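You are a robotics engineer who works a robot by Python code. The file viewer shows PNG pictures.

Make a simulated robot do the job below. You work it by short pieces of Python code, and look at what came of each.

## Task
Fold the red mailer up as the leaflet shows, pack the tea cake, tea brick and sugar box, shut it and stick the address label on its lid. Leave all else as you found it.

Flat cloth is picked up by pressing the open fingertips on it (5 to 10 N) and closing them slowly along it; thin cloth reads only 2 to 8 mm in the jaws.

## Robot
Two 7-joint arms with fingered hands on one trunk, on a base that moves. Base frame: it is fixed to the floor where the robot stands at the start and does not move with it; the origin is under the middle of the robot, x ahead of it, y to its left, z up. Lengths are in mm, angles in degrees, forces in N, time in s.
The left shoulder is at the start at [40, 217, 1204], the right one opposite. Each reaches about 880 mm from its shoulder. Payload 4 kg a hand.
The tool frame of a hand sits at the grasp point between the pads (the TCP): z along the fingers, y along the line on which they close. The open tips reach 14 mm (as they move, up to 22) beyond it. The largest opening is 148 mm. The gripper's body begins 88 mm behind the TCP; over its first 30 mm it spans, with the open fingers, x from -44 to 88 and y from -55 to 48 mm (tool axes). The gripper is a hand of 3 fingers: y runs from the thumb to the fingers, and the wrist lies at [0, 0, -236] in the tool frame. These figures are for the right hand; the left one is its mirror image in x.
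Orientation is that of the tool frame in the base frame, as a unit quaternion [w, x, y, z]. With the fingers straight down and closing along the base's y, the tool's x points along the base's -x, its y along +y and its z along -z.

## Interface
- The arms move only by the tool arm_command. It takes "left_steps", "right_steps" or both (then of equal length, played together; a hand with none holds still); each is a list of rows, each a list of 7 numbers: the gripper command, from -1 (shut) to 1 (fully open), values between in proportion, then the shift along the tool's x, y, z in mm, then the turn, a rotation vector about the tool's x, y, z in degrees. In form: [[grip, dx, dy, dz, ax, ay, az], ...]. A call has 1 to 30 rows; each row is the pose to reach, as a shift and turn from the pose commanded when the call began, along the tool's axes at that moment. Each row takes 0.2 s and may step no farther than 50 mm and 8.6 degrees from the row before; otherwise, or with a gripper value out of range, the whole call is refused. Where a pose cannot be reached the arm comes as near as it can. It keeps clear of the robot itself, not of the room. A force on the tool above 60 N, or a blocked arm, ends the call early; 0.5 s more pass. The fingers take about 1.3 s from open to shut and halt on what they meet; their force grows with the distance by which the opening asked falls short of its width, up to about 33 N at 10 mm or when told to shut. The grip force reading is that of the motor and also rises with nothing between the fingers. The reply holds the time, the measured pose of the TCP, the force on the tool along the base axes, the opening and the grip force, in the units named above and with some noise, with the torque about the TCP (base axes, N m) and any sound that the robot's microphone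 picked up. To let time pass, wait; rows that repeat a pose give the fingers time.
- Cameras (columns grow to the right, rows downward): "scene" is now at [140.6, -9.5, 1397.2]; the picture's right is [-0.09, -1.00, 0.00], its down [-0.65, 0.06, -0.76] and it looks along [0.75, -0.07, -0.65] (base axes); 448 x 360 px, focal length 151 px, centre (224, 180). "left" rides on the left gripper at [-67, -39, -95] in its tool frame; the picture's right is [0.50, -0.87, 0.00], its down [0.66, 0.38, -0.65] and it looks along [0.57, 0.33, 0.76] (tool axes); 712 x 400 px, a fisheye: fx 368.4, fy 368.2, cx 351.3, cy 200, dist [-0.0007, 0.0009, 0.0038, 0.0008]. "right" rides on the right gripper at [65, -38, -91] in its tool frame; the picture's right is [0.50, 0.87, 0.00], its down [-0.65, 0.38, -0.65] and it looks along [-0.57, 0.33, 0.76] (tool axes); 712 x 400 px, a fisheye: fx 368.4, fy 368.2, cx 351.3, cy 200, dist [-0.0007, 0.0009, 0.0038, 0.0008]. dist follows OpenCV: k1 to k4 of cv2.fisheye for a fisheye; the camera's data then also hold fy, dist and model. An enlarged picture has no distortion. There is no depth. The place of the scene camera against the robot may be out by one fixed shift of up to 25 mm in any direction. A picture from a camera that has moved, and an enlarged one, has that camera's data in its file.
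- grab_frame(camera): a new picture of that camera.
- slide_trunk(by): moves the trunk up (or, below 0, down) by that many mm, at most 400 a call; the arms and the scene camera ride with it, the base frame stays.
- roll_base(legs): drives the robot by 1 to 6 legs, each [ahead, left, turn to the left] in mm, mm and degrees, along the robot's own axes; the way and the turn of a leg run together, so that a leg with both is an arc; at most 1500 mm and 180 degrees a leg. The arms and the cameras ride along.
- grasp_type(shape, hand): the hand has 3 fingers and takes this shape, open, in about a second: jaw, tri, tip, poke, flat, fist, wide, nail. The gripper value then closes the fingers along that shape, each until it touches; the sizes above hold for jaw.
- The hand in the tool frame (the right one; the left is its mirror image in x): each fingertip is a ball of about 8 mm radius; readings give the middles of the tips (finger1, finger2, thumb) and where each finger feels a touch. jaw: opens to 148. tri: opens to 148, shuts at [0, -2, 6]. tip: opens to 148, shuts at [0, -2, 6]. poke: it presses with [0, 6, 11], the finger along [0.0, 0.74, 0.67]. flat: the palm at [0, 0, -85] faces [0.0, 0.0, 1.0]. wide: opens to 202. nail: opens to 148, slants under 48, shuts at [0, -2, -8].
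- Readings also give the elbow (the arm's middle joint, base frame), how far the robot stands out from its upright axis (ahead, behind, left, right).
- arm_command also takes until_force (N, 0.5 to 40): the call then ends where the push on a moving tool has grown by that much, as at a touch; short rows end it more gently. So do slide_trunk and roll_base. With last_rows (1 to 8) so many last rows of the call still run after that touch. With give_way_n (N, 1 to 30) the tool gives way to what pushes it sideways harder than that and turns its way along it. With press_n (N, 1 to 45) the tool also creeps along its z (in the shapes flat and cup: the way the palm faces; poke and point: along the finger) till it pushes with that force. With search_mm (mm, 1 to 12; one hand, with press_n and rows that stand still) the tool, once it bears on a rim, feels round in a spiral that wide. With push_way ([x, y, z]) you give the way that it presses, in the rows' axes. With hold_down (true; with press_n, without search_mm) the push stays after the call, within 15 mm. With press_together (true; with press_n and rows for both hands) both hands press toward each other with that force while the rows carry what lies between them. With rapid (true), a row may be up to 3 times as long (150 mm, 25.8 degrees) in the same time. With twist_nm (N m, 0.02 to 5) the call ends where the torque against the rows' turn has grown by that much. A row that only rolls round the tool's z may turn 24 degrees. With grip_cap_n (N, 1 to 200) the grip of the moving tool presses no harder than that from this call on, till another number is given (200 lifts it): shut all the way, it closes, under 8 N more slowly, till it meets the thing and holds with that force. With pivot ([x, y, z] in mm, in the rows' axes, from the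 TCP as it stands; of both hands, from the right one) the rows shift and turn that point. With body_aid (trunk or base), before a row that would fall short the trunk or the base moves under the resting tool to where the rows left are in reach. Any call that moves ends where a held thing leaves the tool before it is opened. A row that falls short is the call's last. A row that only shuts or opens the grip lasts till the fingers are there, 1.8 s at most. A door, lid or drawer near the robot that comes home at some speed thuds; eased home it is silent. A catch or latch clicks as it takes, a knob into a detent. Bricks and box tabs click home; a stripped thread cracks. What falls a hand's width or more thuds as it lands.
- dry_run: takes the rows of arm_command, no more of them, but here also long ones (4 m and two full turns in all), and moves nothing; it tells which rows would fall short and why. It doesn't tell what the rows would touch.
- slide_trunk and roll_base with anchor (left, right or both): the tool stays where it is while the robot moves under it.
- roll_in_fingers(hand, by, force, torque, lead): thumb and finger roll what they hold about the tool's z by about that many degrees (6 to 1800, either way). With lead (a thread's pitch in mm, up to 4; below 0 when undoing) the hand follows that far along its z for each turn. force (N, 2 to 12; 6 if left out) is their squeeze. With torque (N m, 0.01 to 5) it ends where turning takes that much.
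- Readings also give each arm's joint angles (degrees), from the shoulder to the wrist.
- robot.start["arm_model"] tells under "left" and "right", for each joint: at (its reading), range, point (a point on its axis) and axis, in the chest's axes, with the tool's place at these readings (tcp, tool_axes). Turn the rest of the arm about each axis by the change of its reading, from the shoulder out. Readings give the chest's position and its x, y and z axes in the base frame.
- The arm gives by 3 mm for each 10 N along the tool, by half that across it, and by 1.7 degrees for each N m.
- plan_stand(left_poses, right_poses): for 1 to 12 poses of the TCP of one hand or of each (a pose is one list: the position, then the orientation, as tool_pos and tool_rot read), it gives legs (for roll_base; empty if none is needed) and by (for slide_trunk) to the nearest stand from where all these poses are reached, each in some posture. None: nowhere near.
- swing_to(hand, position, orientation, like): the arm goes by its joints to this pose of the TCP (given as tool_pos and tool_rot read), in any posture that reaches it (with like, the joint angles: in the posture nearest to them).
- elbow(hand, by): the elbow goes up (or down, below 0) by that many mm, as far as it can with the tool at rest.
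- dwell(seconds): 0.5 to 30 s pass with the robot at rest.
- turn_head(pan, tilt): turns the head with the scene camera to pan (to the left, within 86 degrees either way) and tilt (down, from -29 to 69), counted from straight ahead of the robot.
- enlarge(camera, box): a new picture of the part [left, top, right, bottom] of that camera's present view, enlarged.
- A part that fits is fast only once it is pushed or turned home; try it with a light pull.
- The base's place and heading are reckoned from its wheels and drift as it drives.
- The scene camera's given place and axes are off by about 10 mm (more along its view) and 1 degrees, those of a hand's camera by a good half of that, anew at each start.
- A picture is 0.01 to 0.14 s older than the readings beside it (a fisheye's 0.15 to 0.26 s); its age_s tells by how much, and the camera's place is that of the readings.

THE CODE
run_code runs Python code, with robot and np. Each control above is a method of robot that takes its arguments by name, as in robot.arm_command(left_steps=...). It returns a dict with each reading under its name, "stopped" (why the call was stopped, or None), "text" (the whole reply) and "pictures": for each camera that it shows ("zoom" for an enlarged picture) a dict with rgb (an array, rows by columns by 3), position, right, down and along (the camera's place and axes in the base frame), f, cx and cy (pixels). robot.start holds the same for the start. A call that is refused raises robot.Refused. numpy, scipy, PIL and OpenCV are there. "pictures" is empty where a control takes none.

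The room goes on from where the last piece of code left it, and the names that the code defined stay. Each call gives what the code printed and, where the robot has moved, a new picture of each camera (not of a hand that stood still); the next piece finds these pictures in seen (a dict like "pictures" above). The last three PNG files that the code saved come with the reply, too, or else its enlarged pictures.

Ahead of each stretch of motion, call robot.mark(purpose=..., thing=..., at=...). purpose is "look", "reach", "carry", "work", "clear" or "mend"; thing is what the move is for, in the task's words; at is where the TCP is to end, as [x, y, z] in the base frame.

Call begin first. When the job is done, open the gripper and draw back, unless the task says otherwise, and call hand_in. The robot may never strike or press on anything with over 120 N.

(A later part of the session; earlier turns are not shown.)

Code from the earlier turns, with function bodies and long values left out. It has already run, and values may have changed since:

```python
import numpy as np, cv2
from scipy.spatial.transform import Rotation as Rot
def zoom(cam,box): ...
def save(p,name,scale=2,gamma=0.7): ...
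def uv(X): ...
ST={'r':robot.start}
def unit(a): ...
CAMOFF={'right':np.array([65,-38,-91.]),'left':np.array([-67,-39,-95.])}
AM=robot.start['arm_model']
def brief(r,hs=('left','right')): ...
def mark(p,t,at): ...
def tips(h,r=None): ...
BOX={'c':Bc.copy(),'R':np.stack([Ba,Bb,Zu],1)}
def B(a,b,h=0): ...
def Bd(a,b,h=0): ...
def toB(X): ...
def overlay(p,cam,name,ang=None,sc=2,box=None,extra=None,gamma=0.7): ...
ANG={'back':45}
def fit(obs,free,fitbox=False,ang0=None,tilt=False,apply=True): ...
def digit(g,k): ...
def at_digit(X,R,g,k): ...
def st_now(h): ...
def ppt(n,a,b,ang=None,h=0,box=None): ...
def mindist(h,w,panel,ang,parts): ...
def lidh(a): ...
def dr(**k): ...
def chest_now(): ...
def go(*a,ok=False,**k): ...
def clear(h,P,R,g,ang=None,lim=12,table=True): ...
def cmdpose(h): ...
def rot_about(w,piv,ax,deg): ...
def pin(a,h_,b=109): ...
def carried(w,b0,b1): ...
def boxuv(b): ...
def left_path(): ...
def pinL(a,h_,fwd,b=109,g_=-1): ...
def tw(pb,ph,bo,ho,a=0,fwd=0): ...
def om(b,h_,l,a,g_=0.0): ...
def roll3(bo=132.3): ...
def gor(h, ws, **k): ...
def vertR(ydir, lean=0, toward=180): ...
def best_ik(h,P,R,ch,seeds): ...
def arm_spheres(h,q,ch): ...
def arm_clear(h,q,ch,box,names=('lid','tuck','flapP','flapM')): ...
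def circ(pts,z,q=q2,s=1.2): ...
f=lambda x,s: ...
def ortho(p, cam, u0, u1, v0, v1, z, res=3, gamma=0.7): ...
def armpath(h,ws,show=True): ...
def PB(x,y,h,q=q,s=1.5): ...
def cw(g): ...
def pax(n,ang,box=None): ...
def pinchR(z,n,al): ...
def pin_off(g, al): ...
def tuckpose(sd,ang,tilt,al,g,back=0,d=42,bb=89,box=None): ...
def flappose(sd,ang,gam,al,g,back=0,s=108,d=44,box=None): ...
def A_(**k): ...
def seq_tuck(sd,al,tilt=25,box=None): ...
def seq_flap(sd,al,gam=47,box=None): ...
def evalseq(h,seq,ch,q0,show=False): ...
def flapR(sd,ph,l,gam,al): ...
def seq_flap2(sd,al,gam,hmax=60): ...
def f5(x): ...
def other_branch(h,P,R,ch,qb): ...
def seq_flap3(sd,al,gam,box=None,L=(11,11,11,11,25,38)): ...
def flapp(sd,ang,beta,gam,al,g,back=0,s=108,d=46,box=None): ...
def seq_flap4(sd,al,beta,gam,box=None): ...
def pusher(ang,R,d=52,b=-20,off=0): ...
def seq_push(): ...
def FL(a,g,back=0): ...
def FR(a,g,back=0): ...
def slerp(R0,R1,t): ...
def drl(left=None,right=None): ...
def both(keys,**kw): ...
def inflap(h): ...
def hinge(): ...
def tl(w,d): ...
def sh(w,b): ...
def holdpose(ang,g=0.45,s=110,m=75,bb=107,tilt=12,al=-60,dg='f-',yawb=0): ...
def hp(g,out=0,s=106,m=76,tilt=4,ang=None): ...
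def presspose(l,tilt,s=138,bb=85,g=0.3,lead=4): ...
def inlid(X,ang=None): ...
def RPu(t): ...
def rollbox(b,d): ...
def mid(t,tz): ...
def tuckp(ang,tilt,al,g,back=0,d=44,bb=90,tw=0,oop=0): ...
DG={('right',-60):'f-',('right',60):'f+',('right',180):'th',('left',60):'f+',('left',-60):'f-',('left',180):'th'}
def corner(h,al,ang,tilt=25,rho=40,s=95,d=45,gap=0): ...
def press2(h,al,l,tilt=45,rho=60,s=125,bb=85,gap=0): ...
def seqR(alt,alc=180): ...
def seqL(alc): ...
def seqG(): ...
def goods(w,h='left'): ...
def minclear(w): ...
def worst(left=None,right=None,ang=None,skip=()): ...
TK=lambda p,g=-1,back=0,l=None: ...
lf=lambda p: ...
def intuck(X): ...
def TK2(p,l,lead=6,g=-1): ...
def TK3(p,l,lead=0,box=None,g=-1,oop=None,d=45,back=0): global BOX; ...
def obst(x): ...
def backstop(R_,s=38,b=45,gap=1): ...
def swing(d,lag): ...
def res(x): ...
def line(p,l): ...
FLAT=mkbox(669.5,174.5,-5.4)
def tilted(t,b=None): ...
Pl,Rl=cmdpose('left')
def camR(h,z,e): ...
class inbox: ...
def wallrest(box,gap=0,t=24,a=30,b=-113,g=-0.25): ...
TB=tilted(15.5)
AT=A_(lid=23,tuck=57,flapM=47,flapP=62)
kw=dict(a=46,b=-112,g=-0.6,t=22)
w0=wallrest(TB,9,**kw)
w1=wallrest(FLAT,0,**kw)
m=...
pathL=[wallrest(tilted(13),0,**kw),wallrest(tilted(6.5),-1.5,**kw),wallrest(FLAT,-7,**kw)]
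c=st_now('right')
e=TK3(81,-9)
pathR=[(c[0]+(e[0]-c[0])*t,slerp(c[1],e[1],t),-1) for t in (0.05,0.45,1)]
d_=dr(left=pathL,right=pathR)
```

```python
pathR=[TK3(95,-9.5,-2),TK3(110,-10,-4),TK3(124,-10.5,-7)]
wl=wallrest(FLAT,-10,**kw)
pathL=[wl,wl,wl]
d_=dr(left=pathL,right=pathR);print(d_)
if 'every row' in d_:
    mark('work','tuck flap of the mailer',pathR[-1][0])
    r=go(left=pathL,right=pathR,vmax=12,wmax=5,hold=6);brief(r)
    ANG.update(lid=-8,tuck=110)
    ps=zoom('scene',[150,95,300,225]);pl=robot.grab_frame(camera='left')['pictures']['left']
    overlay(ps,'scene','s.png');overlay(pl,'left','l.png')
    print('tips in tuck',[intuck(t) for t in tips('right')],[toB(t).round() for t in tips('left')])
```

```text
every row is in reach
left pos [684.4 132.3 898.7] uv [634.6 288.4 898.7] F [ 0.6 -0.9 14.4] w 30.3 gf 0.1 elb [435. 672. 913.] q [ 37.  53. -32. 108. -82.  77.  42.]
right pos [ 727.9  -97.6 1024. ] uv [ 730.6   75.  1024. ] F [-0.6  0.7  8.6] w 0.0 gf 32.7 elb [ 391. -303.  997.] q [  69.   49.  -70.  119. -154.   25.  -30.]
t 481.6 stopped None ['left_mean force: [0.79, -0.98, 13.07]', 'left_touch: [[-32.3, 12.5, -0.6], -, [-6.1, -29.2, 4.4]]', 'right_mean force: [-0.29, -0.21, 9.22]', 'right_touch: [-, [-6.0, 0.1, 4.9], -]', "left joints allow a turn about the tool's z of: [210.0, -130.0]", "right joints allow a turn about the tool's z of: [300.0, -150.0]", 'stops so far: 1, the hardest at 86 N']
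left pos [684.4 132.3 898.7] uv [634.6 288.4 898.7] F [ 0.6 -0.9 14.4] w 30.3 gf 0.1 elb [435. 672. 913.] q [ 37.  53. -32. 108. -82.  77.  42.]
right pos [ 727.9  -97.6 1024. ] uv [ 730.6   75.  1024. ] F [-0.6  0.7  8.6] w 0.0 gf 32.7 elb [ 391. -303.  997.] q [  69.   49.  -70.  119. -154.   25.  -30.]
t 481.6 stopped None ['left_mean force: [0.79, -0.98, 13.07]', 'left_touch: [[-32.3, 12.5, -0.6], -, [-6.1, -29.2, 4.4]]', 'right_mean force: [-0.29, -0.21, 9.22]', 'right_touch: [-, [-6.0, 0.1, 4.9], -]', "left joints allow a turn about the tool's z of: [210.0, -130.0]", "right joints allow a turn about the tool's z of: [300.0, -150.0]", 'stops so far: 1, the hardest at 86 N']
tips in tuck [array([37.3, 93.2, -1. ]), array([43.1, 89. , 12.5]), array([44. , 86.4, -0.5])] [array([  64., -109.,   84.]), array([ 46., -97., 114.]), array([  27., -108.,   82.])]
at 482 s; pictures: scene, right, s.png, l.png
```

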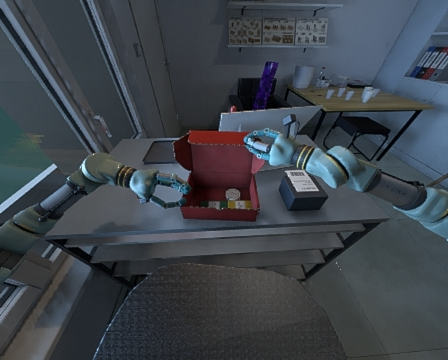

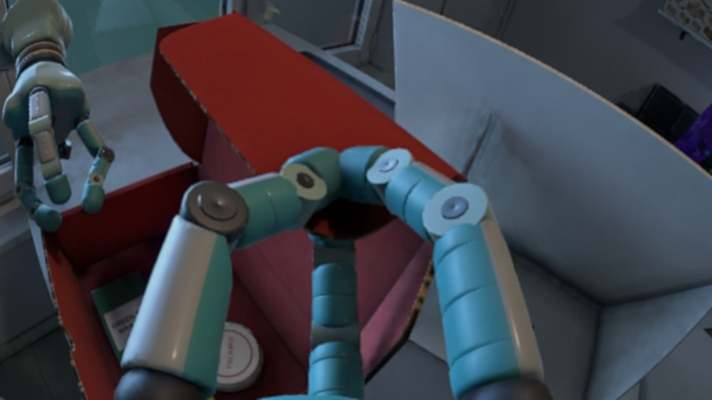

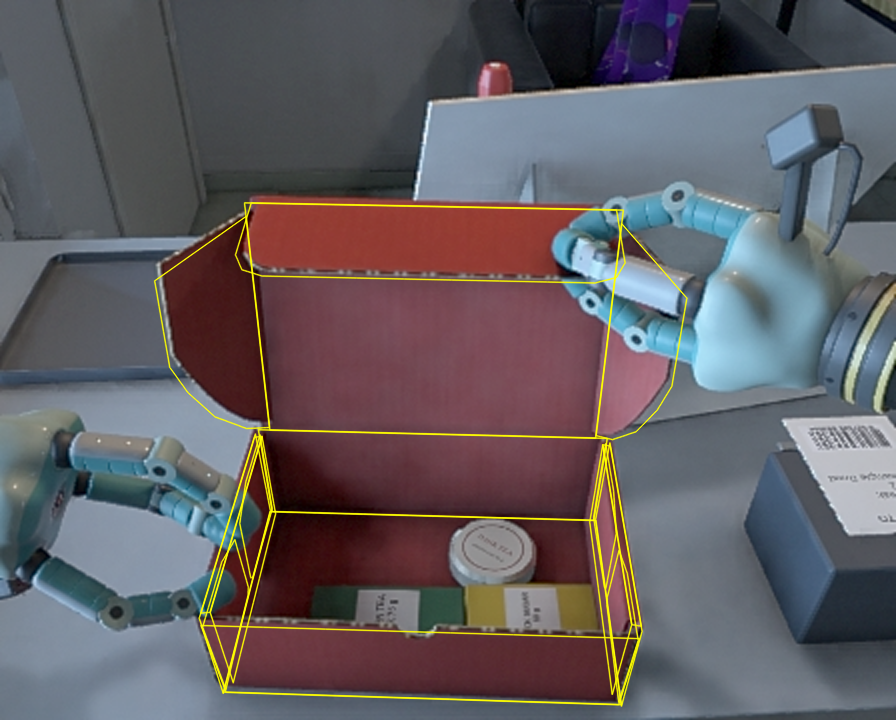

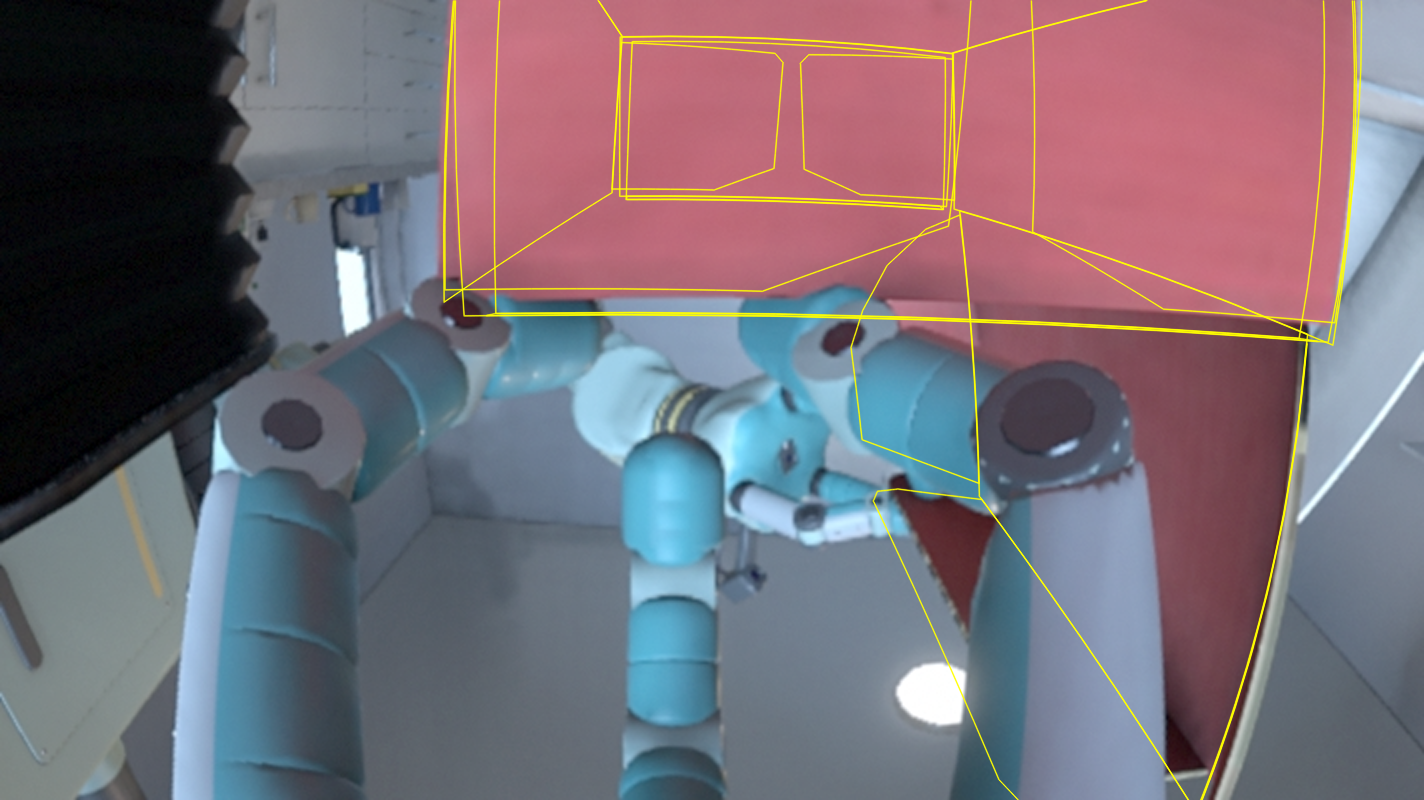

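```python
pr=seen['right']
obs=[(ps,'scene',2,[('lid',-310,-113,248,199),('flapM',-277,-178,158,265),('tuck',-378,-91,268,271)]),(pr,'right',1,[('lid',-310,-113,238,13),('tuck',-360,-109,168,38)])]
fit(obs,['lid','tuck','flapM'])
print(DG,CAMOFF)
for h in ('left','right'):
    P,R=cmdpose(h)
    for (hh_,al) in DG:
        if hh_!=h:continue
        R0=R if h=='left' else TK3(62,17)[1]
        for l,f_ in ((18,55),(15,102),(60,102)):
            a=A_(lid=l,flapP=f_,flapM=f_,tuck=60);w=corner(h,al,a)
            print(h,al,DG[h,al],l,f_,'rot',round(np.degrees(Rot.from_matrix(R0.T@w[1]).magnitude())),'cam',toB(w[0]+w[1]@CAMOFF[h]).round(),clear(h,*w,a,10))
```

```text
{'lid': -13.1, 'tuck': 118.0, 'flapM': 44.9} box [] res [ 1.  -0.8 -0.4  1.4 -0.   1.5 -1.1 -7.6 10.3 -9.2]
{('right', -60): 'f-', ('right', 60): 'f+', ('right', 180): 'th', ('left', 60): 'f+', ('left', -60): 'f-', ('left', 180): 'th'} {'right': array([ 65., -38., -91.]), 'left': array([-67., -39., -95.])}
left 60 f+ 18 55 rot 112 cam [-172. -187.  198.] ['flapM-:f1tip=-2']
left 60 f+ 15 102 rot 109 cam [-164. -154.  190.] ['lid-:f2tip=-2', 'lid-:thtip=-2', 'flapM-:f1tip=-2']
left 60 f+ 60 102 rot 149 cam [ -60. -154.  215.] ['lid-:f2tip=-2', 'lid-:thtip=-2', 'sideM+:f12=5', 'spineM-:f12=2', 'innerM+:f12=3', 'flapM-:f1tip=-2']
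left -60 f- 18 55 rot 30 cam [ -87. -236.  106.] ['flapM-:f2tip=-2']
left -60 f- 15 102 rot 32 cam [ -75. -203.  103.] ['lid-:f1tip=-2', 'lid-:thtip=-2', 'flapM-:f2tip=-2']
left -60 f- 60 102 rot 32 cam [ -58. -203.   90.] ['lid-:f1tip=-2', 'lid-:thtip=-2', 'sideM+:f22=5', 'spineM-:f22=2', 'innerM+:f22=3', 'flapM-:f2tip=-2']
left 180 th 18 55 rot 132 cam [ -53. -237.  236.] ['flapM-:thtip=-2']
left 180 th 15 102 rot 135 cam [ -48. -203.  234.] ['lid-:f1tip=-2', 'lid-:f2tip=-2', 'flapM-:thtip=-2']
left 180 th 60 102 rot 92 cam [  54. -203.  164.] ['lid-:f1tip=-2', 'lid-:f2tip=-2', 'sideM+:th2=5', 'spineM-:th2=2', 'innerM+:th2=3', 'flapM-:thtip=-2']
right -60 f- 18 55 rot 79 cam [-169.  185.  197.] ['flapP-:f2tip=-2']
right -60 f- 15 102 rot 81 cam [-161.  151.  189.] ['lid-:f1tip=-2', 'lid-:thtip=-2', 'flapP-:f2tip=-2']
right -60 f- 60 102 rot 50 cam [-58. 151. 212.] ['lid-:f1tip=-2', 'lid-:thtip=-2', 'sideP+:f22=5', 'spineP-:f22=2', 'innerP+:f22=3', 'flapP-:f2tip=-2']
right 60 f+ 18 55 rot 173 cam [-86. 232. 108.] ['flapP-:f1tip=-2', 'DISP:cam=10', 'LABEL:cam=8']
right 60 f+ 15 102 rot 176 cam [-74. 199. 104.] ['lid-:f2tip=-2', 'lid-:thtip=-2', 'flapP-:f1tip=-2', 'DISP:cam=8']
right 60 f+ 60 102 rot 132 cam [-57. 199.  91.] ['lid-:f2tip=-2', 'lid-:thtip=-2', 'sideP+:f12=5', 'spineP-:f12=2', 'innerP+:f12=3', 'flapP-:f1tip=-2', 'DISP:cam=-1']
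right 180 th 18 55 rot 89 cam [-53. 233. 234.] ['flapP-:thtip=-2']
right 180 th 15 102 rot 87 cam [-47. 199. 232.] ['lid-:f1tip=-2', 'lid-:f2tip=-2', 'flapP-:thtip=-2']
right 180 th 60 102 rot 120 cam [ 53. 199. 162.] ['lid-:f1tip=-2', 'lid-:f2tip=-2', 'sideP+:th2=5', 'spineP-:th2=2', 'innerP+:th2=3', 'flapP-:thtip=-2']
at 482 s; pictures: none, as the robot has not moved
```

```python
z=zoom('right',[20,200,320,400]);save(z,'z.png',2,0.55)
z2=zoom('scene',[185,175,270,225]);save(z2,'z2.png',2,0.6)
print(z['rgb'].shape,z2['rgb'].shape)
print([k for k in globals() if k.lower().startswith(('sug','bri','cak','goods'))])
```

```text
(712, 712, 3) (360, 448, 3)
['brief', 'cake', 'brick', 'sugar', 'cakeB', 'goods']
at 482 s; pictures: z.png, z2.png
```

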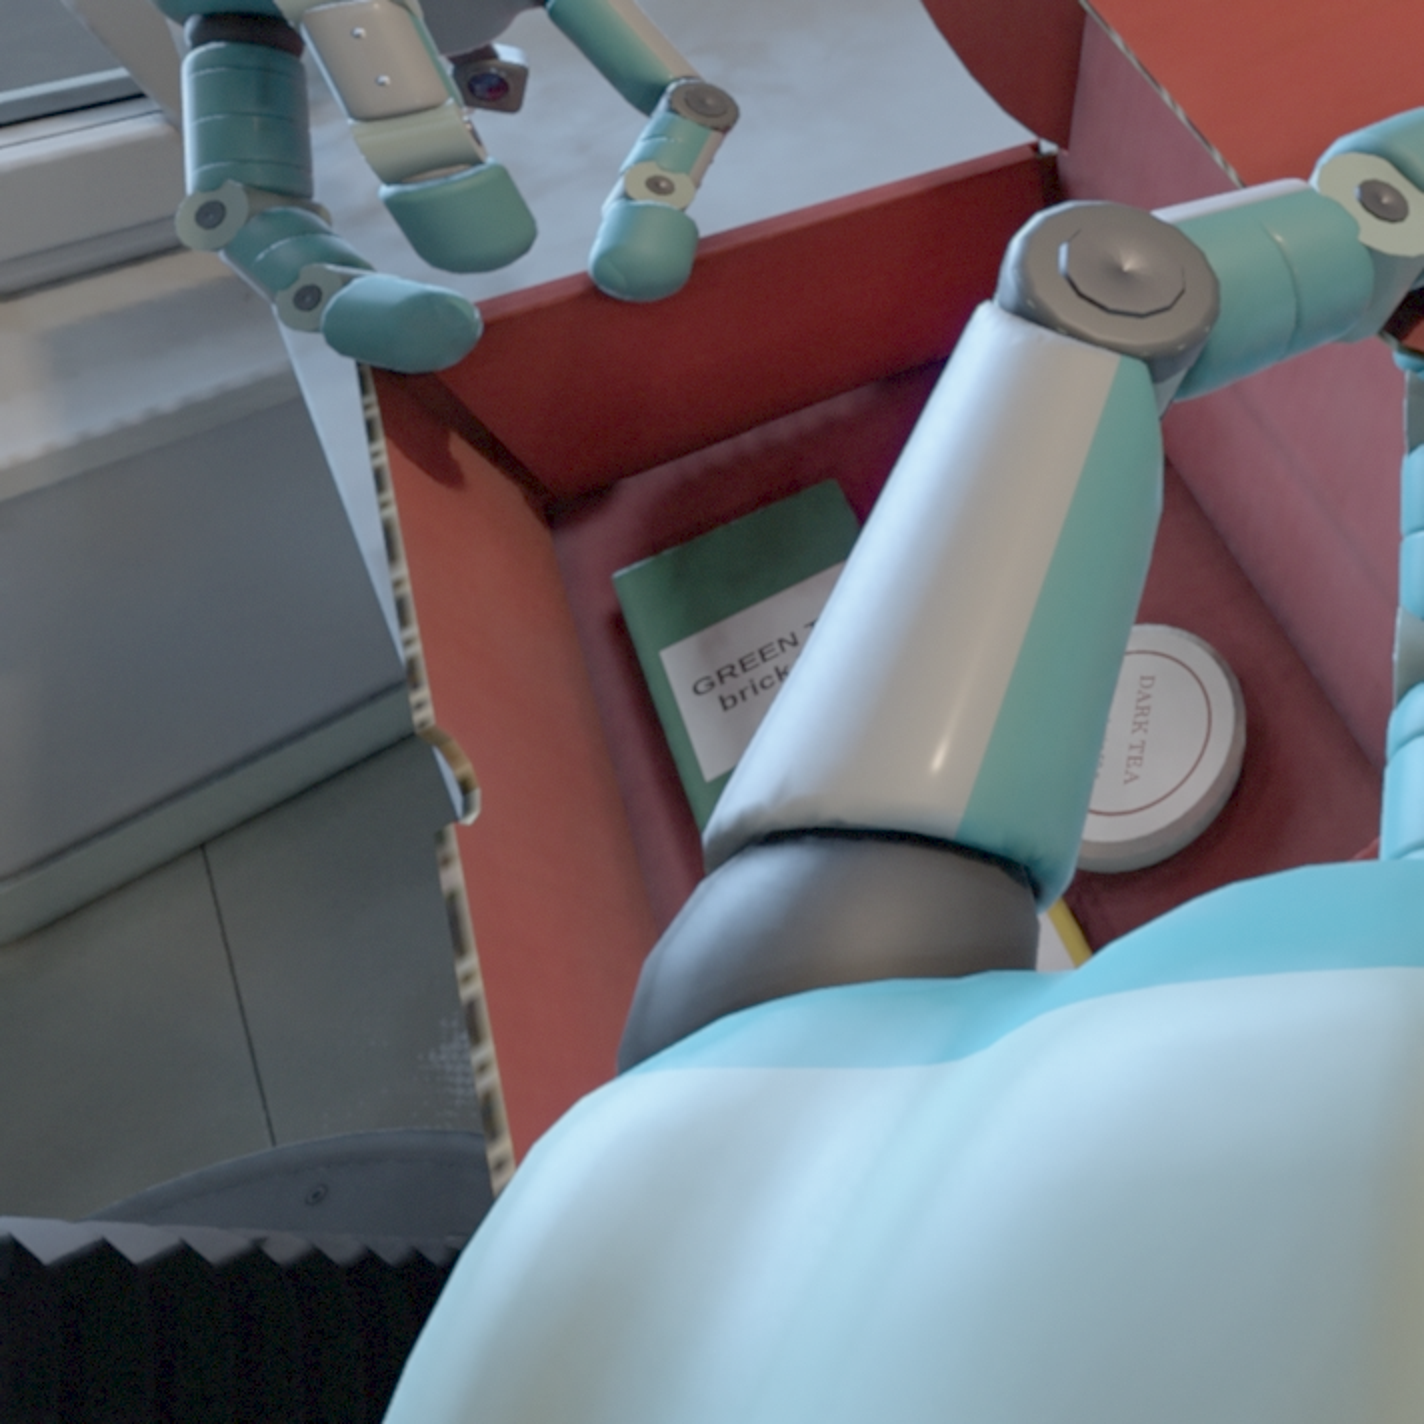

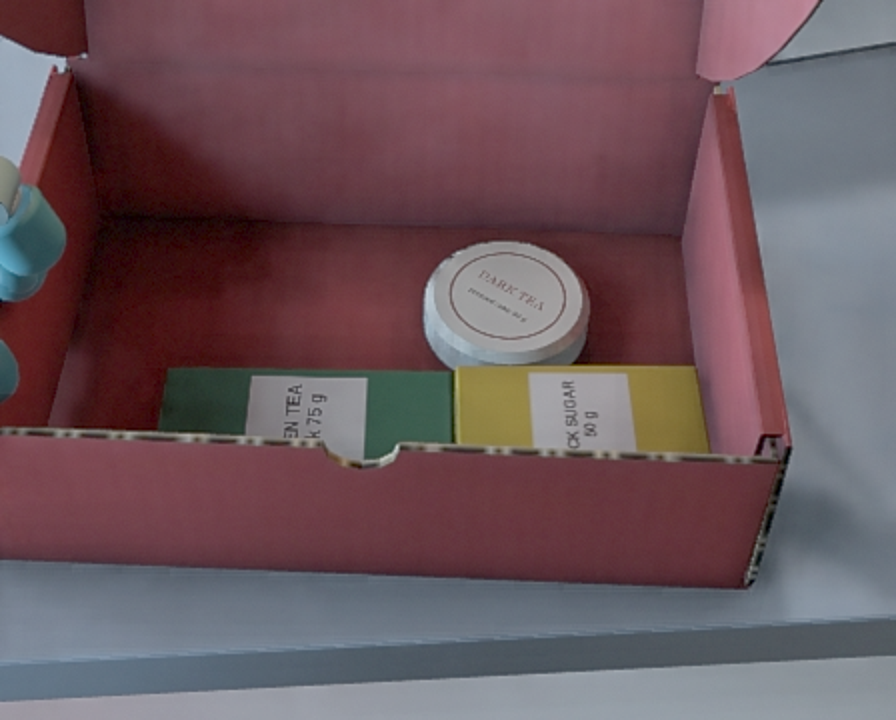

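```python
def digR(z,e,k):
    z=unit(z);e=unit(e-z*(e@z));d=unit(digit(0,k)*[1,1,0]);T_=np.stack([d,np.cross([0,0,1.],d),[0,0,1.]],1);return np.stack([e,np.cross(z,e),z],1)@T_.T
def th2l(t):return 180-ANG['back']-t
def rear(h,F,th,t=38,s1=74,b1=98,b2=96,h2=58,gap=0,gap2=0):
    sd=1 if h=='right' else -1;a=A_(lid=th2l(th));X1=ppt('lid',-155-s1,sd*b1,a,-9.5-gap);X2=ppt('back',-78-h2,sd*b2,a,-9.5-gap2)
    e=unit(X1-X2);bb=Bd(0,sd,0);bb=unit(bb-e*(bb@e));n=np.cross(bb,e)*sd
    if n@Bd(1,0,-1)<0:n=-n
    tr=np.radians(t);z=-bb*np.cos(tr)+n*np.sin(tr);e3=n*np.cos(tr)+bb*np.sin(tr);rho=np.linalg.norm(X1-X2)/np.sqrt(3)
    return ((X1+X2)/2+e3*rho/2-6*z,digR(z,e3,F),(rho-8)/37-1)
def tipsB(w):return {k:toB(w[0]+w[1]@digit(w[2],k)).round().tolist() for k in ('th','f+','f-')}
def AA(th,fl=90,tk=60):return A_(lid=th2l(th),flapP=fl,flapM=fl,tuck=tk)
CK=dict(tilt=25,rho=36.5,s=105,d=40)
for al in (180,-60):
    F=DG['right',al];print('---',al)
    w=corner('right',al,AA(30,102),**CK);print(tipsB(w),clear('right',*w,AA(30,102),10))
    for th in (30,20,10,0):
        w=rear('right',F,th);print(th,round(w[2],2),tipsB(w),'cam',toB(w[0]+w[1]@CAMOFF['right']).round(),clear('right',*w,AA(th,90,95),10))
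print(chest_now(),ST['r']['right_joint angles'],AM['right']['range'],AM['left']['range'])
```

```text
--- 180
{'th': [29.0, 113.0, 93.0], 'f+': [31.0, 90.0, 152.0], 'f-': [-23.0, 90.0, 120.0]} ['lid-:f1tip=-2', 'lid-:f2tip=-2', 'sideP+:th2=7', 'spineP-:th2=5', 'innerP+:th2=6', 'flapP-:thtip=-2']
30 0.24 {'th': [-14.0, 146.0, 43.0], 'f+': [-23.0, 97.0, 121.0], 'f-': [-90.0, 95.0, 57.0]} cam [-18. 214. 139.] ['back-:f2tip=-1', 'lid-:f1tip=-2', 'flapP+:f12=8', 'DISP:th0=6', 'LABEL:palm=20']
20 0.21 {'th': [-18.0, 145.0, 32.0], 'f+': [-16.0, 97.0, 110.0], 'f-': [-90.0, 95.0, 57.0]} cam [ -8. 214. 128.] ['back-:f2tip=-1', 'lid-:f1tip=-2', 'flapP+:f12=9', 'DISP:th0=3', 'LABEL:palm=19']
10 0.18 {'th': [-23.0, 144.0, 23.0], 'f+': [-11.0, 97.0, 99.0], 'f-': [-90.0, 95.0, 57.0]} cam [  0. 214. 115.] ['back-:f2tip=-1', 'lid-:f1tip=-1', 'flapP+:f12=9', 'DISP:th0=2', 'LABEL:palm=18']
0 0.14 {'th': [-31.0, 143.0, 15.0], 'f+': [-9.0, 97.0, 86.0], 'f-': [-90.0, 95.0, 57.0]} cam [  6. 213. 102.] ['back-:f2tip=-1', 'lid-:f1tip=-1', 'lid+:f22=10', 'sideP-:thtip=10', 'innerP-:f12=10', 'flapP+:f12=9', 'TABLE:thtip=10', 'DISP:palm=-1', 'LABEL:palm=16']
--- -60
{'th': [31.0, 90.0, 152.0], 'f+': [-23.0, 90.0, 120.0], 'f-': [29.0, 113.0, 93.0]} ['lid-:f1tip=-2', 'lid-:thtip=-2', 'sideP+:f22=7', 'spineP-:f22=5', 'innerP+:f22=6', 'flapP-:f2tip=-2']
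30 0.24 {'th': [-23.0, 97.0, 121.0], 'f+': [-90.0, 95.0, 57.0], 'f-': [-14.0, 146.0, 43.0]} cam [-125.  143.  159.] ['back-:f1tip=-1', 'lid-:thtip=-2', 'flapP+:th2=8', 'DISP:f20=6', 'LABEL:palm=20']
20 0.21 {'th': [-16.0, 97.0, 110.0], 'f+': [-90.0, 95.0, 57.0], 'f-': [-18.0, 145.0, 32.0]} cam [-111.  143.  163.] ['back-:f1tip=-1', 'lid-:thtip=-2', 'flapP+:th2=9', 'DISP:f20=3', 'LABEL:palm=19']
10 0.18 {'th': [-11.0, 97.0, 99.0], 'f+': [-90.0, 95.0, 57.0], 'f-': [-23.0, 144.0, 23.0]} cam [-97. 142. 165.] ['back-:f1tip=-1', 'lid-:thtip=-1', 'flapP+:th2=9', 'DISP:f20=2', 'LABEL:palm=18']
0 0.14 {'th': [-9.0, 97.0, 86.0], 'f+': [-90.0, 95.0, 57.0], 'f-': [-31.0, 143.0, 15.0]} cam [-83. 142. 165.] ['back-:f1tip=-1', 'lid+:f12=10', 'lid-:thtip=-1', 'sideP-:f2tip=10', 'innerP-:th2=10', 'flapP+:th2=9', 'TABLE:f2tip=10', 'DISP:palm=-1', 'LABEL:palm=16']
(array([ 219.1,  157.4, 1081.9]), array([[ 0.9,  0.4,  0. ],
       [-0.4,  0.9, -0. ],
       [-0. ,  0. ,  1. ]])) [69.2, 48.9, -69.5, 119.3, -153.9, 25.1, -29.9] [[-66.0, 170.0], [-23.0, 147.0], [-147.0, 147.0], [2.0, 144.0], [-164.0, 164.0], [-164.0, 164.0], [-172.0, 172.0]] [[-66.0, 170.0], [-23.0, 147.0], [-147.0, 147.0], [2.0, 144.0], [-164.0, 164.0], [-164.0, 164.0], [-172.0, 172.0]]
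at 482 s; pictures: none, as the robot has not moved
```

```python
pathR=[TK3(100,-6,-4),TK3(80,3,-2),TK3(63,13),TK3(62,15,g=-0.5,back=6),TK3(62,15,g=-0.45,back=50)]
d_=dr(right=pathR);print(d_)
print([clear('right',*w,A_(lid=15,tuck=62),10) for w in pathR[-2:]])
if 'every row' in d_:
    mark('clear','tuck flap of the mailer',pathR[-1][0])
    r=go(right=pathR[:3],vmax=22,wmax=6.5);brief(r,('right',))
    r=go(right=[(pathR[2][0],pathR[2][1],-0.6)]+pathR[3:],vmax=22,wmax=6.5,ok=True);brief(r)
    ANG.update(lid=18,tuck=62)
    ps=zoom('scene',[150,95,300,225]);pl=robot.grab_frame(camera='left')['pictures']['left'];pr=robot.grab_frame(camera='right')['pictures']['right']
    overlay(ps,'scene','s.png');overlay(pl,'left','l.png');overlay(pr,'right','r.png')
```

```text
every row is in reach
[['tuck-:f1tip=9', 'tuck-:thtip=9'], []]
right pos [ 673.7  -78.4 1051.7] uv [ 673.4   81.  1051.7] F [-1.2 -2.   1.7] w 0.0 gf 32.8 elb [ 388. -321. 1056.] q [  82.   52.  -70.  128. -128.   44.  -26.]
t 483.6 stopped None ['left_touch: [[-30.0, 14.1, -3.4], -, [-6.0, -21.0, 3.8]]', 'right_touch: [-, [-5.4, -0.1, 6.6], -]', "right joints allow a turn about the tool's z of: [260.0, -200.0]", 'stops so far: 1, the hardest at 86 N']
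right pos [ 673.7  -78.4 1051.7] uv [ 673.4   81.  1051.7] F [-1.2 -2.   1.7] w 0.0 gf 32.8 elb [ 388. -321. 1056.] q [  82.   52.  -70.  128. -128.   44.  -26.]
t 483.6 stopped None ['left_touch: [[-30.0, 14.1, -3.4], -, [-6.0, -21.0, 3.8]]', 'right_touch: [-, [-5.4, -0.1, 6.6], -]', "right joints allow a turn about the tool's z of: [260.0, -200.0]", 'stops so far: 1, the hardest at 86 N']
right pos [ 629.4 -101.9 1069. ] uv [ 635.8   47.8 1069. ] F [ 0.5 -0.1 -0.7] w 39.6 gf 0.1 elb [ 339. -349. 1071.] q [  83.   61.  -67.  133. -121.   43.  -29.]
t 486.1 stopped None ['left_touch: [[-30.6, 12.9, -0.3], -, [-5.7, -22.9, 4.3]]', "right joints allow a turn about the tool's z of: [260.0, -210.0]", 'stops so far: 1, the hardest at 86 N']
left pos [682.1 132.9 894.4] uv [632.2 288.5 894.4] F [-0.2  1.5  6.9] w 27.3 gf 0.5 elb [438. 668. 916.] q [ 36.  53. -32. 108. -83.  77.  42.]
right pos [ 629.4 -101.9 1069. ] uv [ 635.8   47.8 1069. ] F [ 0.5 -0.1 -0.7] w 39.6 gf 0.1 elb [ 339. -349. 1071.] q [  83.   61.  -67.  133. -121.   43.  -29.]
t 486.1 stopped None ['left_touch: [[-30.6, 12.9, -0.3], -, [-5.7, -22.9, 4.3]]', "right joints allow a turn about the tool's z of: [260.0, -210.0]", 'stops so far: 1, the hardest at 86 N']
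at 486 s; pictures: scene, right, left, s.png, l.png, r.png
```

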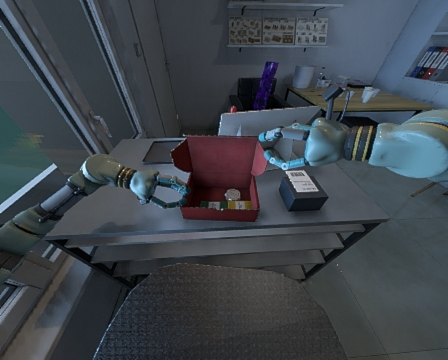

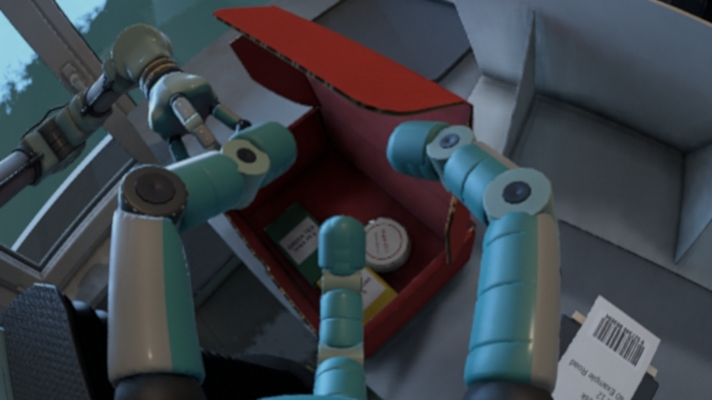

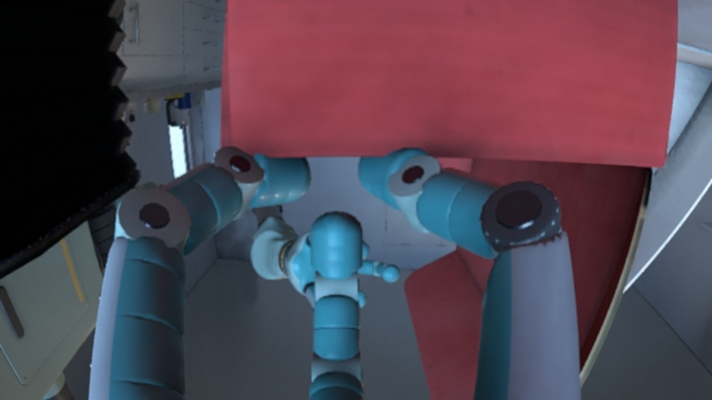

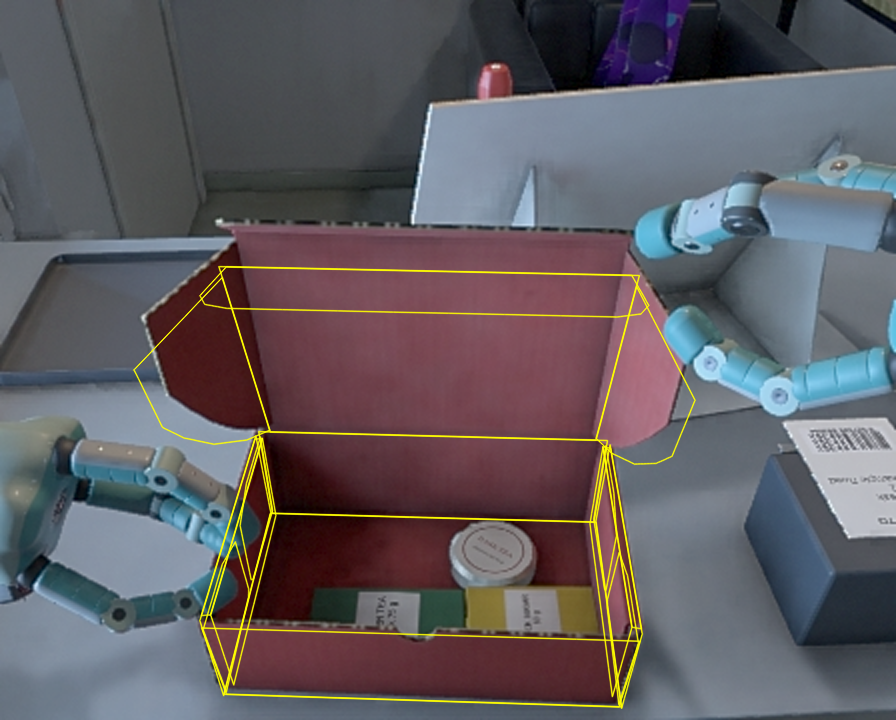

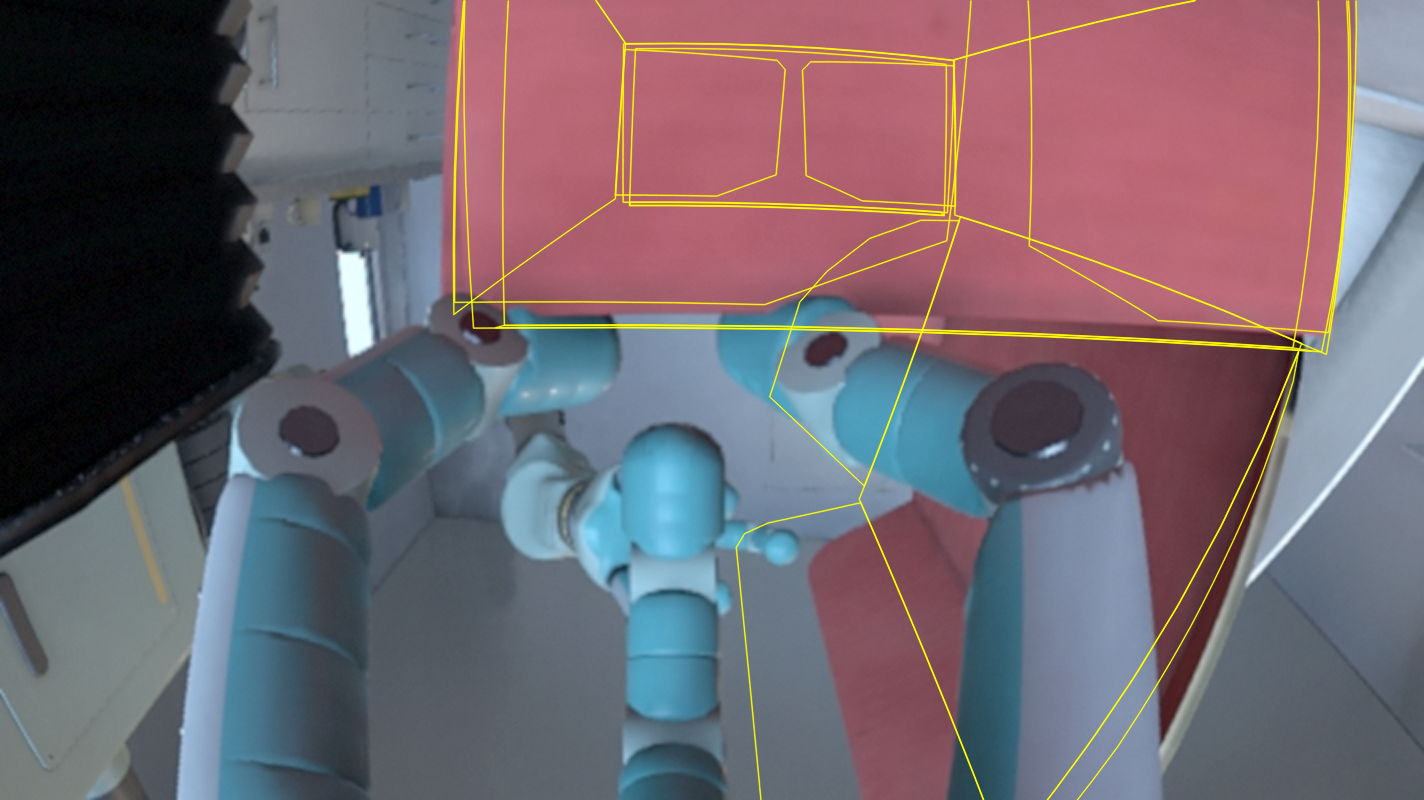

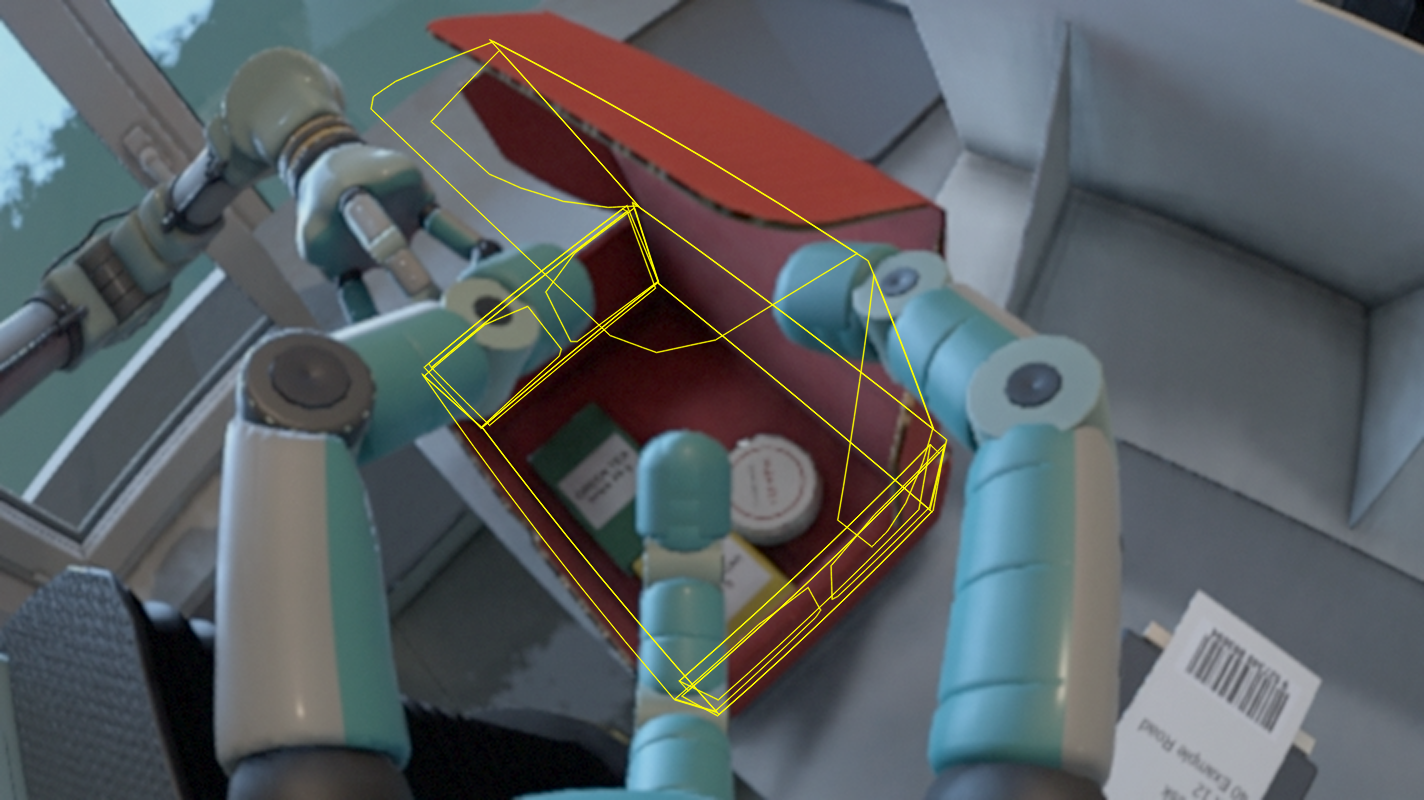

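```python
obs=[(ps,'scene',2,[('front',152.3,-121,202,622),('front',152.3,121,637,636),('base',78,122.5,621,704),('lid',-155,-113,271,429),('lid',-155,113,597,438),('lid',-310,-113,233,234),('lid',-310,113,629,240),('flapM',-277,-178,143,317),('flapM',-223,-178,166,393),('flapP',-223,178,672,404),('tuck',-368,-106,217,221)]),
     (pr,'right',2,[('lid',-310,-113,548,15),('lid',-310,113,943,209),('tuck',-373,-103,431,24),('tuck',-378,91,762,219),('flapP',-223,178,893,460)]),
     (pl,'left',2,[('tuck',-373,103,818,552),('side'+'M',-79,-198.5,1328,336),('sideM',79,-198.5,456,314)])]
ANG.update(lid=6,tuck=56)
a_,b_=fit(obs,['lid','tuck','flapM','flapP'],True);print(boxuv(BOX))
overlay(ps,'scene','s.png');overlay(pr,'right','r.png')
```

```text
{'lid': 5.4, 'tuck': 66.7, 'flapM': 43.6, 'flapP': 64.1} box [ 1.9 -1.3 -0. ] res [  0.6   1.2   1.7   0.9   0.3  -0.4   0.2   0.2  -0.6  -0.2  -0.2  -4.5   2.2  -3.1  -0.5   1.2  -0.9   0.4  -1.3  10.5  -0.5   9.2   0.  -10.9
   2.2  -8.6   0.8  -0.5 -10.6  -3.7   1.2  14.2  -1.7   0.7  -0.5   3.3   5.    1.9]
[671.6 173.7  -5.4]
at 486 s; pictures: s.png, r.png
```

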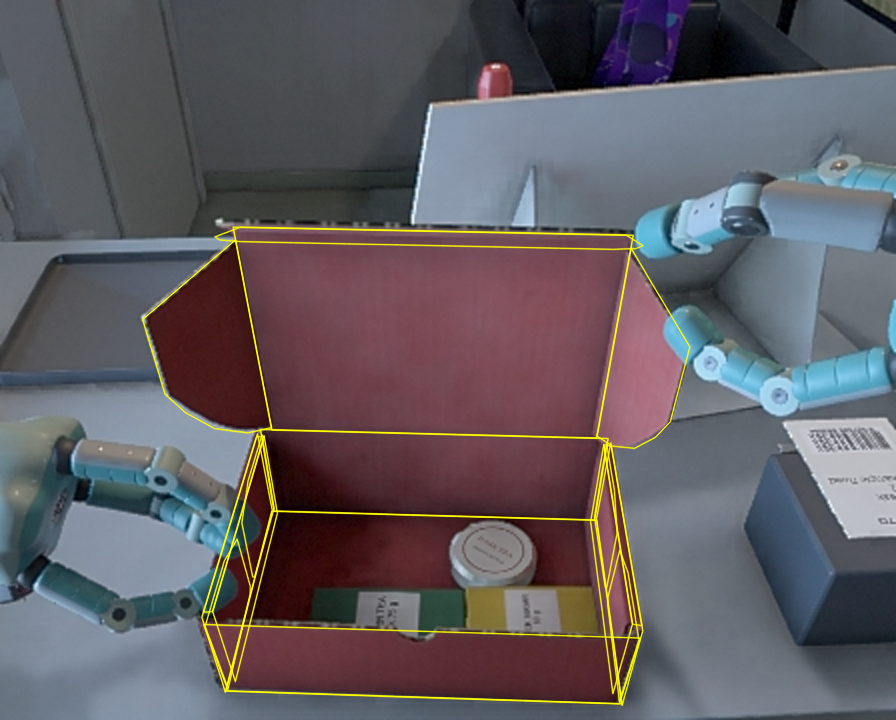

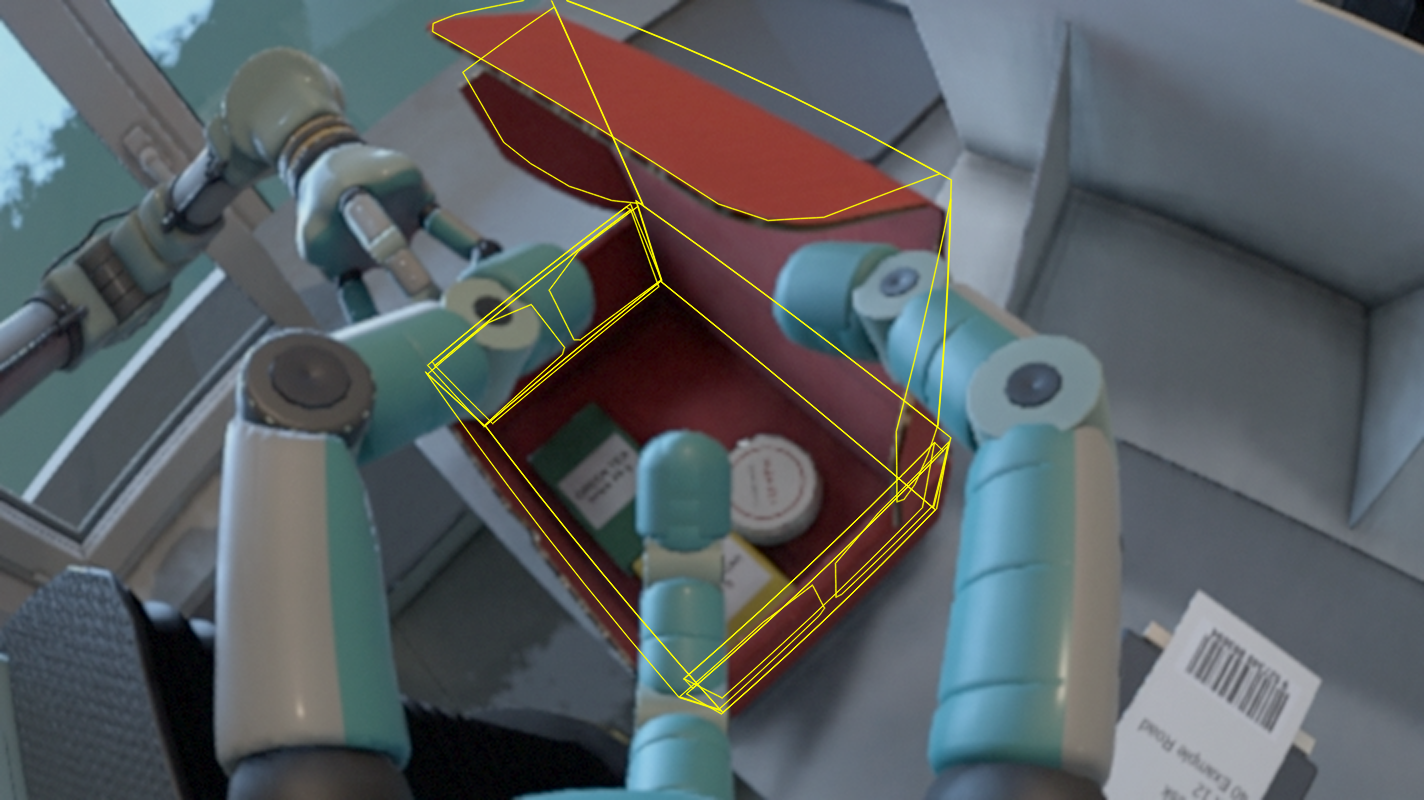

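```python
BOX.update(FLAT)
fit([obs[0],obs[2]],['lid','tuck','flapM','flapP'],True);print(boxuv(BOX))
CK=dict(tilt=25,rho=36.5,s=105,d=40)
def CL(a,**k):return corner('left',-60,a,**{**CK,**k})
def CR(a,**k):return corner('right',180,a,**{**CK,**k})
def backoff(w,d):return (w[0]-w[1][:,2]*d,w[1],w[2])
def shift(w,a=0,b=0,h=0,g=None):return (w[0]+Bd(a,b,h),w[1],w[2] if g is None else g)
preL=CL(ANG,gap=7);preR=CR(ANG,gap=7)
cL=st_now('left');cR=st_now('right')
print('L',toB(preL[0]).round(),tipsB(preL),'R',toB(preR[0]).round(),tipsB(preR),toB(cR[0]).round())
pathL=[(B(42,-140,122),slerp(cL[1],preL[1],0.15),-0.55),(B(5,-192,150),slerp(cL[1],preL[1],0.5),-0.4),(B(-60,-192,175),slerp(cL[1],preL[1],0.9),preL[2]),shift(preL,-3,-14,0),preL]
pathR=[(B(5,165,248),slerp(cR[1],preR[1],0.25),-0.45),(B(-30,185,220),slerp(cR[1],preR[1],0.55),-0.35),(B(-70,178,192),slerp(cR[1],preR[1],0.9),preR[2]),shift(preR,-2,14,0),preR]
print(dr(left=pathL,right=pathR));worst(left=pathL,right=pathR,skip=('spineM','innerM','sideM','fearM','front'))
def tgrasp(th,phi,bc=-25,x=38,d=40,gapL=0,gapT=0,h='right',k='f-'):
    a=AA(th,90,phi);XL=ppt('lid',-310+x,bc,a,-9.3-gapL);XT=ppt('tuck',-310-d,bc,a,-9.3-gapT);e=unit(XL-XT);z=np.cross(e,Bd(0,1,0));z=z*np.sign(-z[2])
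    rho=np.linalg.norm(XL-XT)/1.5;return at_digit(XL,digR(z,e,k),(rho-8)/37-1,k)
for t,p in ((30,57),(30,85),(30,115),(20,112)):
    w=tgrasp(t,p);print(t,p,round(w[2],2),(BOX['R'].T@w[1][:,2]).round(2),tipsB(w),'cam',toB(w[0]+w[1]@CAMOFF['right']).round(),clear('right',*w,AA(t,90,p),8))
seqR=pathR+[CR(AA(85,108)),CR(AA(60,108)),CR(AA(30,108)),shift(CR(AA(30,108)),0,20,30),shift(tgrasp(30,57),0,0,40),tgrasp(30,57),tgrasp(30,115),tgrasp(20,112)]
seqL=pathL+[CL(AA(85,108)),CL(AA(60,108)),CL(AA(30,108))]
print(drl(right=seqR));print(drl(left=seqL))
```

```text
{'lid': 4.9, 'tuck': 62.6, 'flapM': 44.5, 'flapP': 61.7} box [ 2.  -1.  -0.2] res [ 0.2  1.   1.2  1.  -0.2 -0.2  0.1  0.1 -0.8 -0.1 -0.1 -5.3  1.9 -3.7  0.   0.5 -0.5  0.   0.7  9.1 -0.8  3.3  1.   4.8 -0.2  3.4  5.1  2. ]
[671.7 174.   -5.6]
L [ -99. -142.  181.] {'th': [-113.0, -129.0, 150.0], 'f+': [-112.0, -129.0, 213.0], 'f-': [-63.0, -152.0, 180.0]} R [-88. 135. 181.] {'th': [-52.0, 145.0, 180.0], 'f+': [-101.0, 122.0, 213.0], 'f-': [-102.0, 122.0, 150.0]} [ 23. 129. 264.]
left hand would fall short: row 12, 13, 14 (row 12: joint 6 at its end (1 is at the shoulder); short by 28.0 mm and 3.0 degrees; no clear posture reaches the last pose from here; it does with the base
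18 steps; nearest: [(5.0, 17, 'flapP-:thtip=5'), (5.0, 17, 'flapM-:f2tip=5'), (13.0, 17, 'lid-:f1tip=13'), (23.0, 17, 'tuck+:f1tip=23')]
30 57 0.17 [ 0. -0. -1.] {'th': [91.0, 20.0, 144.0], 'f+': [91.0, -69.0, 144.0], 'f-': [14.0, -25.0, 143.0]} cam [139. -24. 241.] ['lid-:f2tip=-2', 'tuck-:f1tip=-2', 'tuck-:thtip=-2']
30 85 0.04 [-0.2  0.  -1. ] {'th': [82.0, 15.0, 126.0], 'f+': [82.0, -65.0, 126.0], 'f-': [14.0, -25.0, 143.0]} cam [155. -24. 208.] ['lid-:f2tip=-2', 'tuck-:f1tip=-2', 'tuck-:thtip=-2']
30 115 -0.18 [-0.5  0.  -0.9] {'th': [64.0, 8.0, 115.0], 'f+': [64.0, -58.0, 115.0], 'f-': [14.0, -25.0, 143.0]} cam [160. -24. 172.] ['lid-:f2tip=-2', 'tuck-:f1tip=-1', 'tuck-:thtip=-1']
20 112 -0.16 [-0.6 -0.  -0.8] {'th': [71.0, 9.0, 89.0], 'f+': [71.0, -59.0, 89.0], 'f-': [24.0, -25.0, 125.0]} cam [174. -24. 132.] ['lid-:f2tip=-2', 'tuck-:f1tip=-1', 'tuck-:thtip=-1']
right hand would fall short: row 3, 4, 5, 6, 7, 8, 9, 10, 11, 12 (row 3: joint 7 at its end (1 is at the shoulder); short by 34.0 mm and 19.0 degrees; another posture of the arm reaches the last pose; with body_aid the robot looks for a place from which the rows are in reach)
left hand would fall short: row 3, 4, 5, 6 (row 3: the arm is stretched; short by 4.0 mm and 1.0 degrees; another posture of the arm reaches the last pose; with body_aid the robot looks for a place from which the rows are in reach)
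at 486 s; pictures: scene
```

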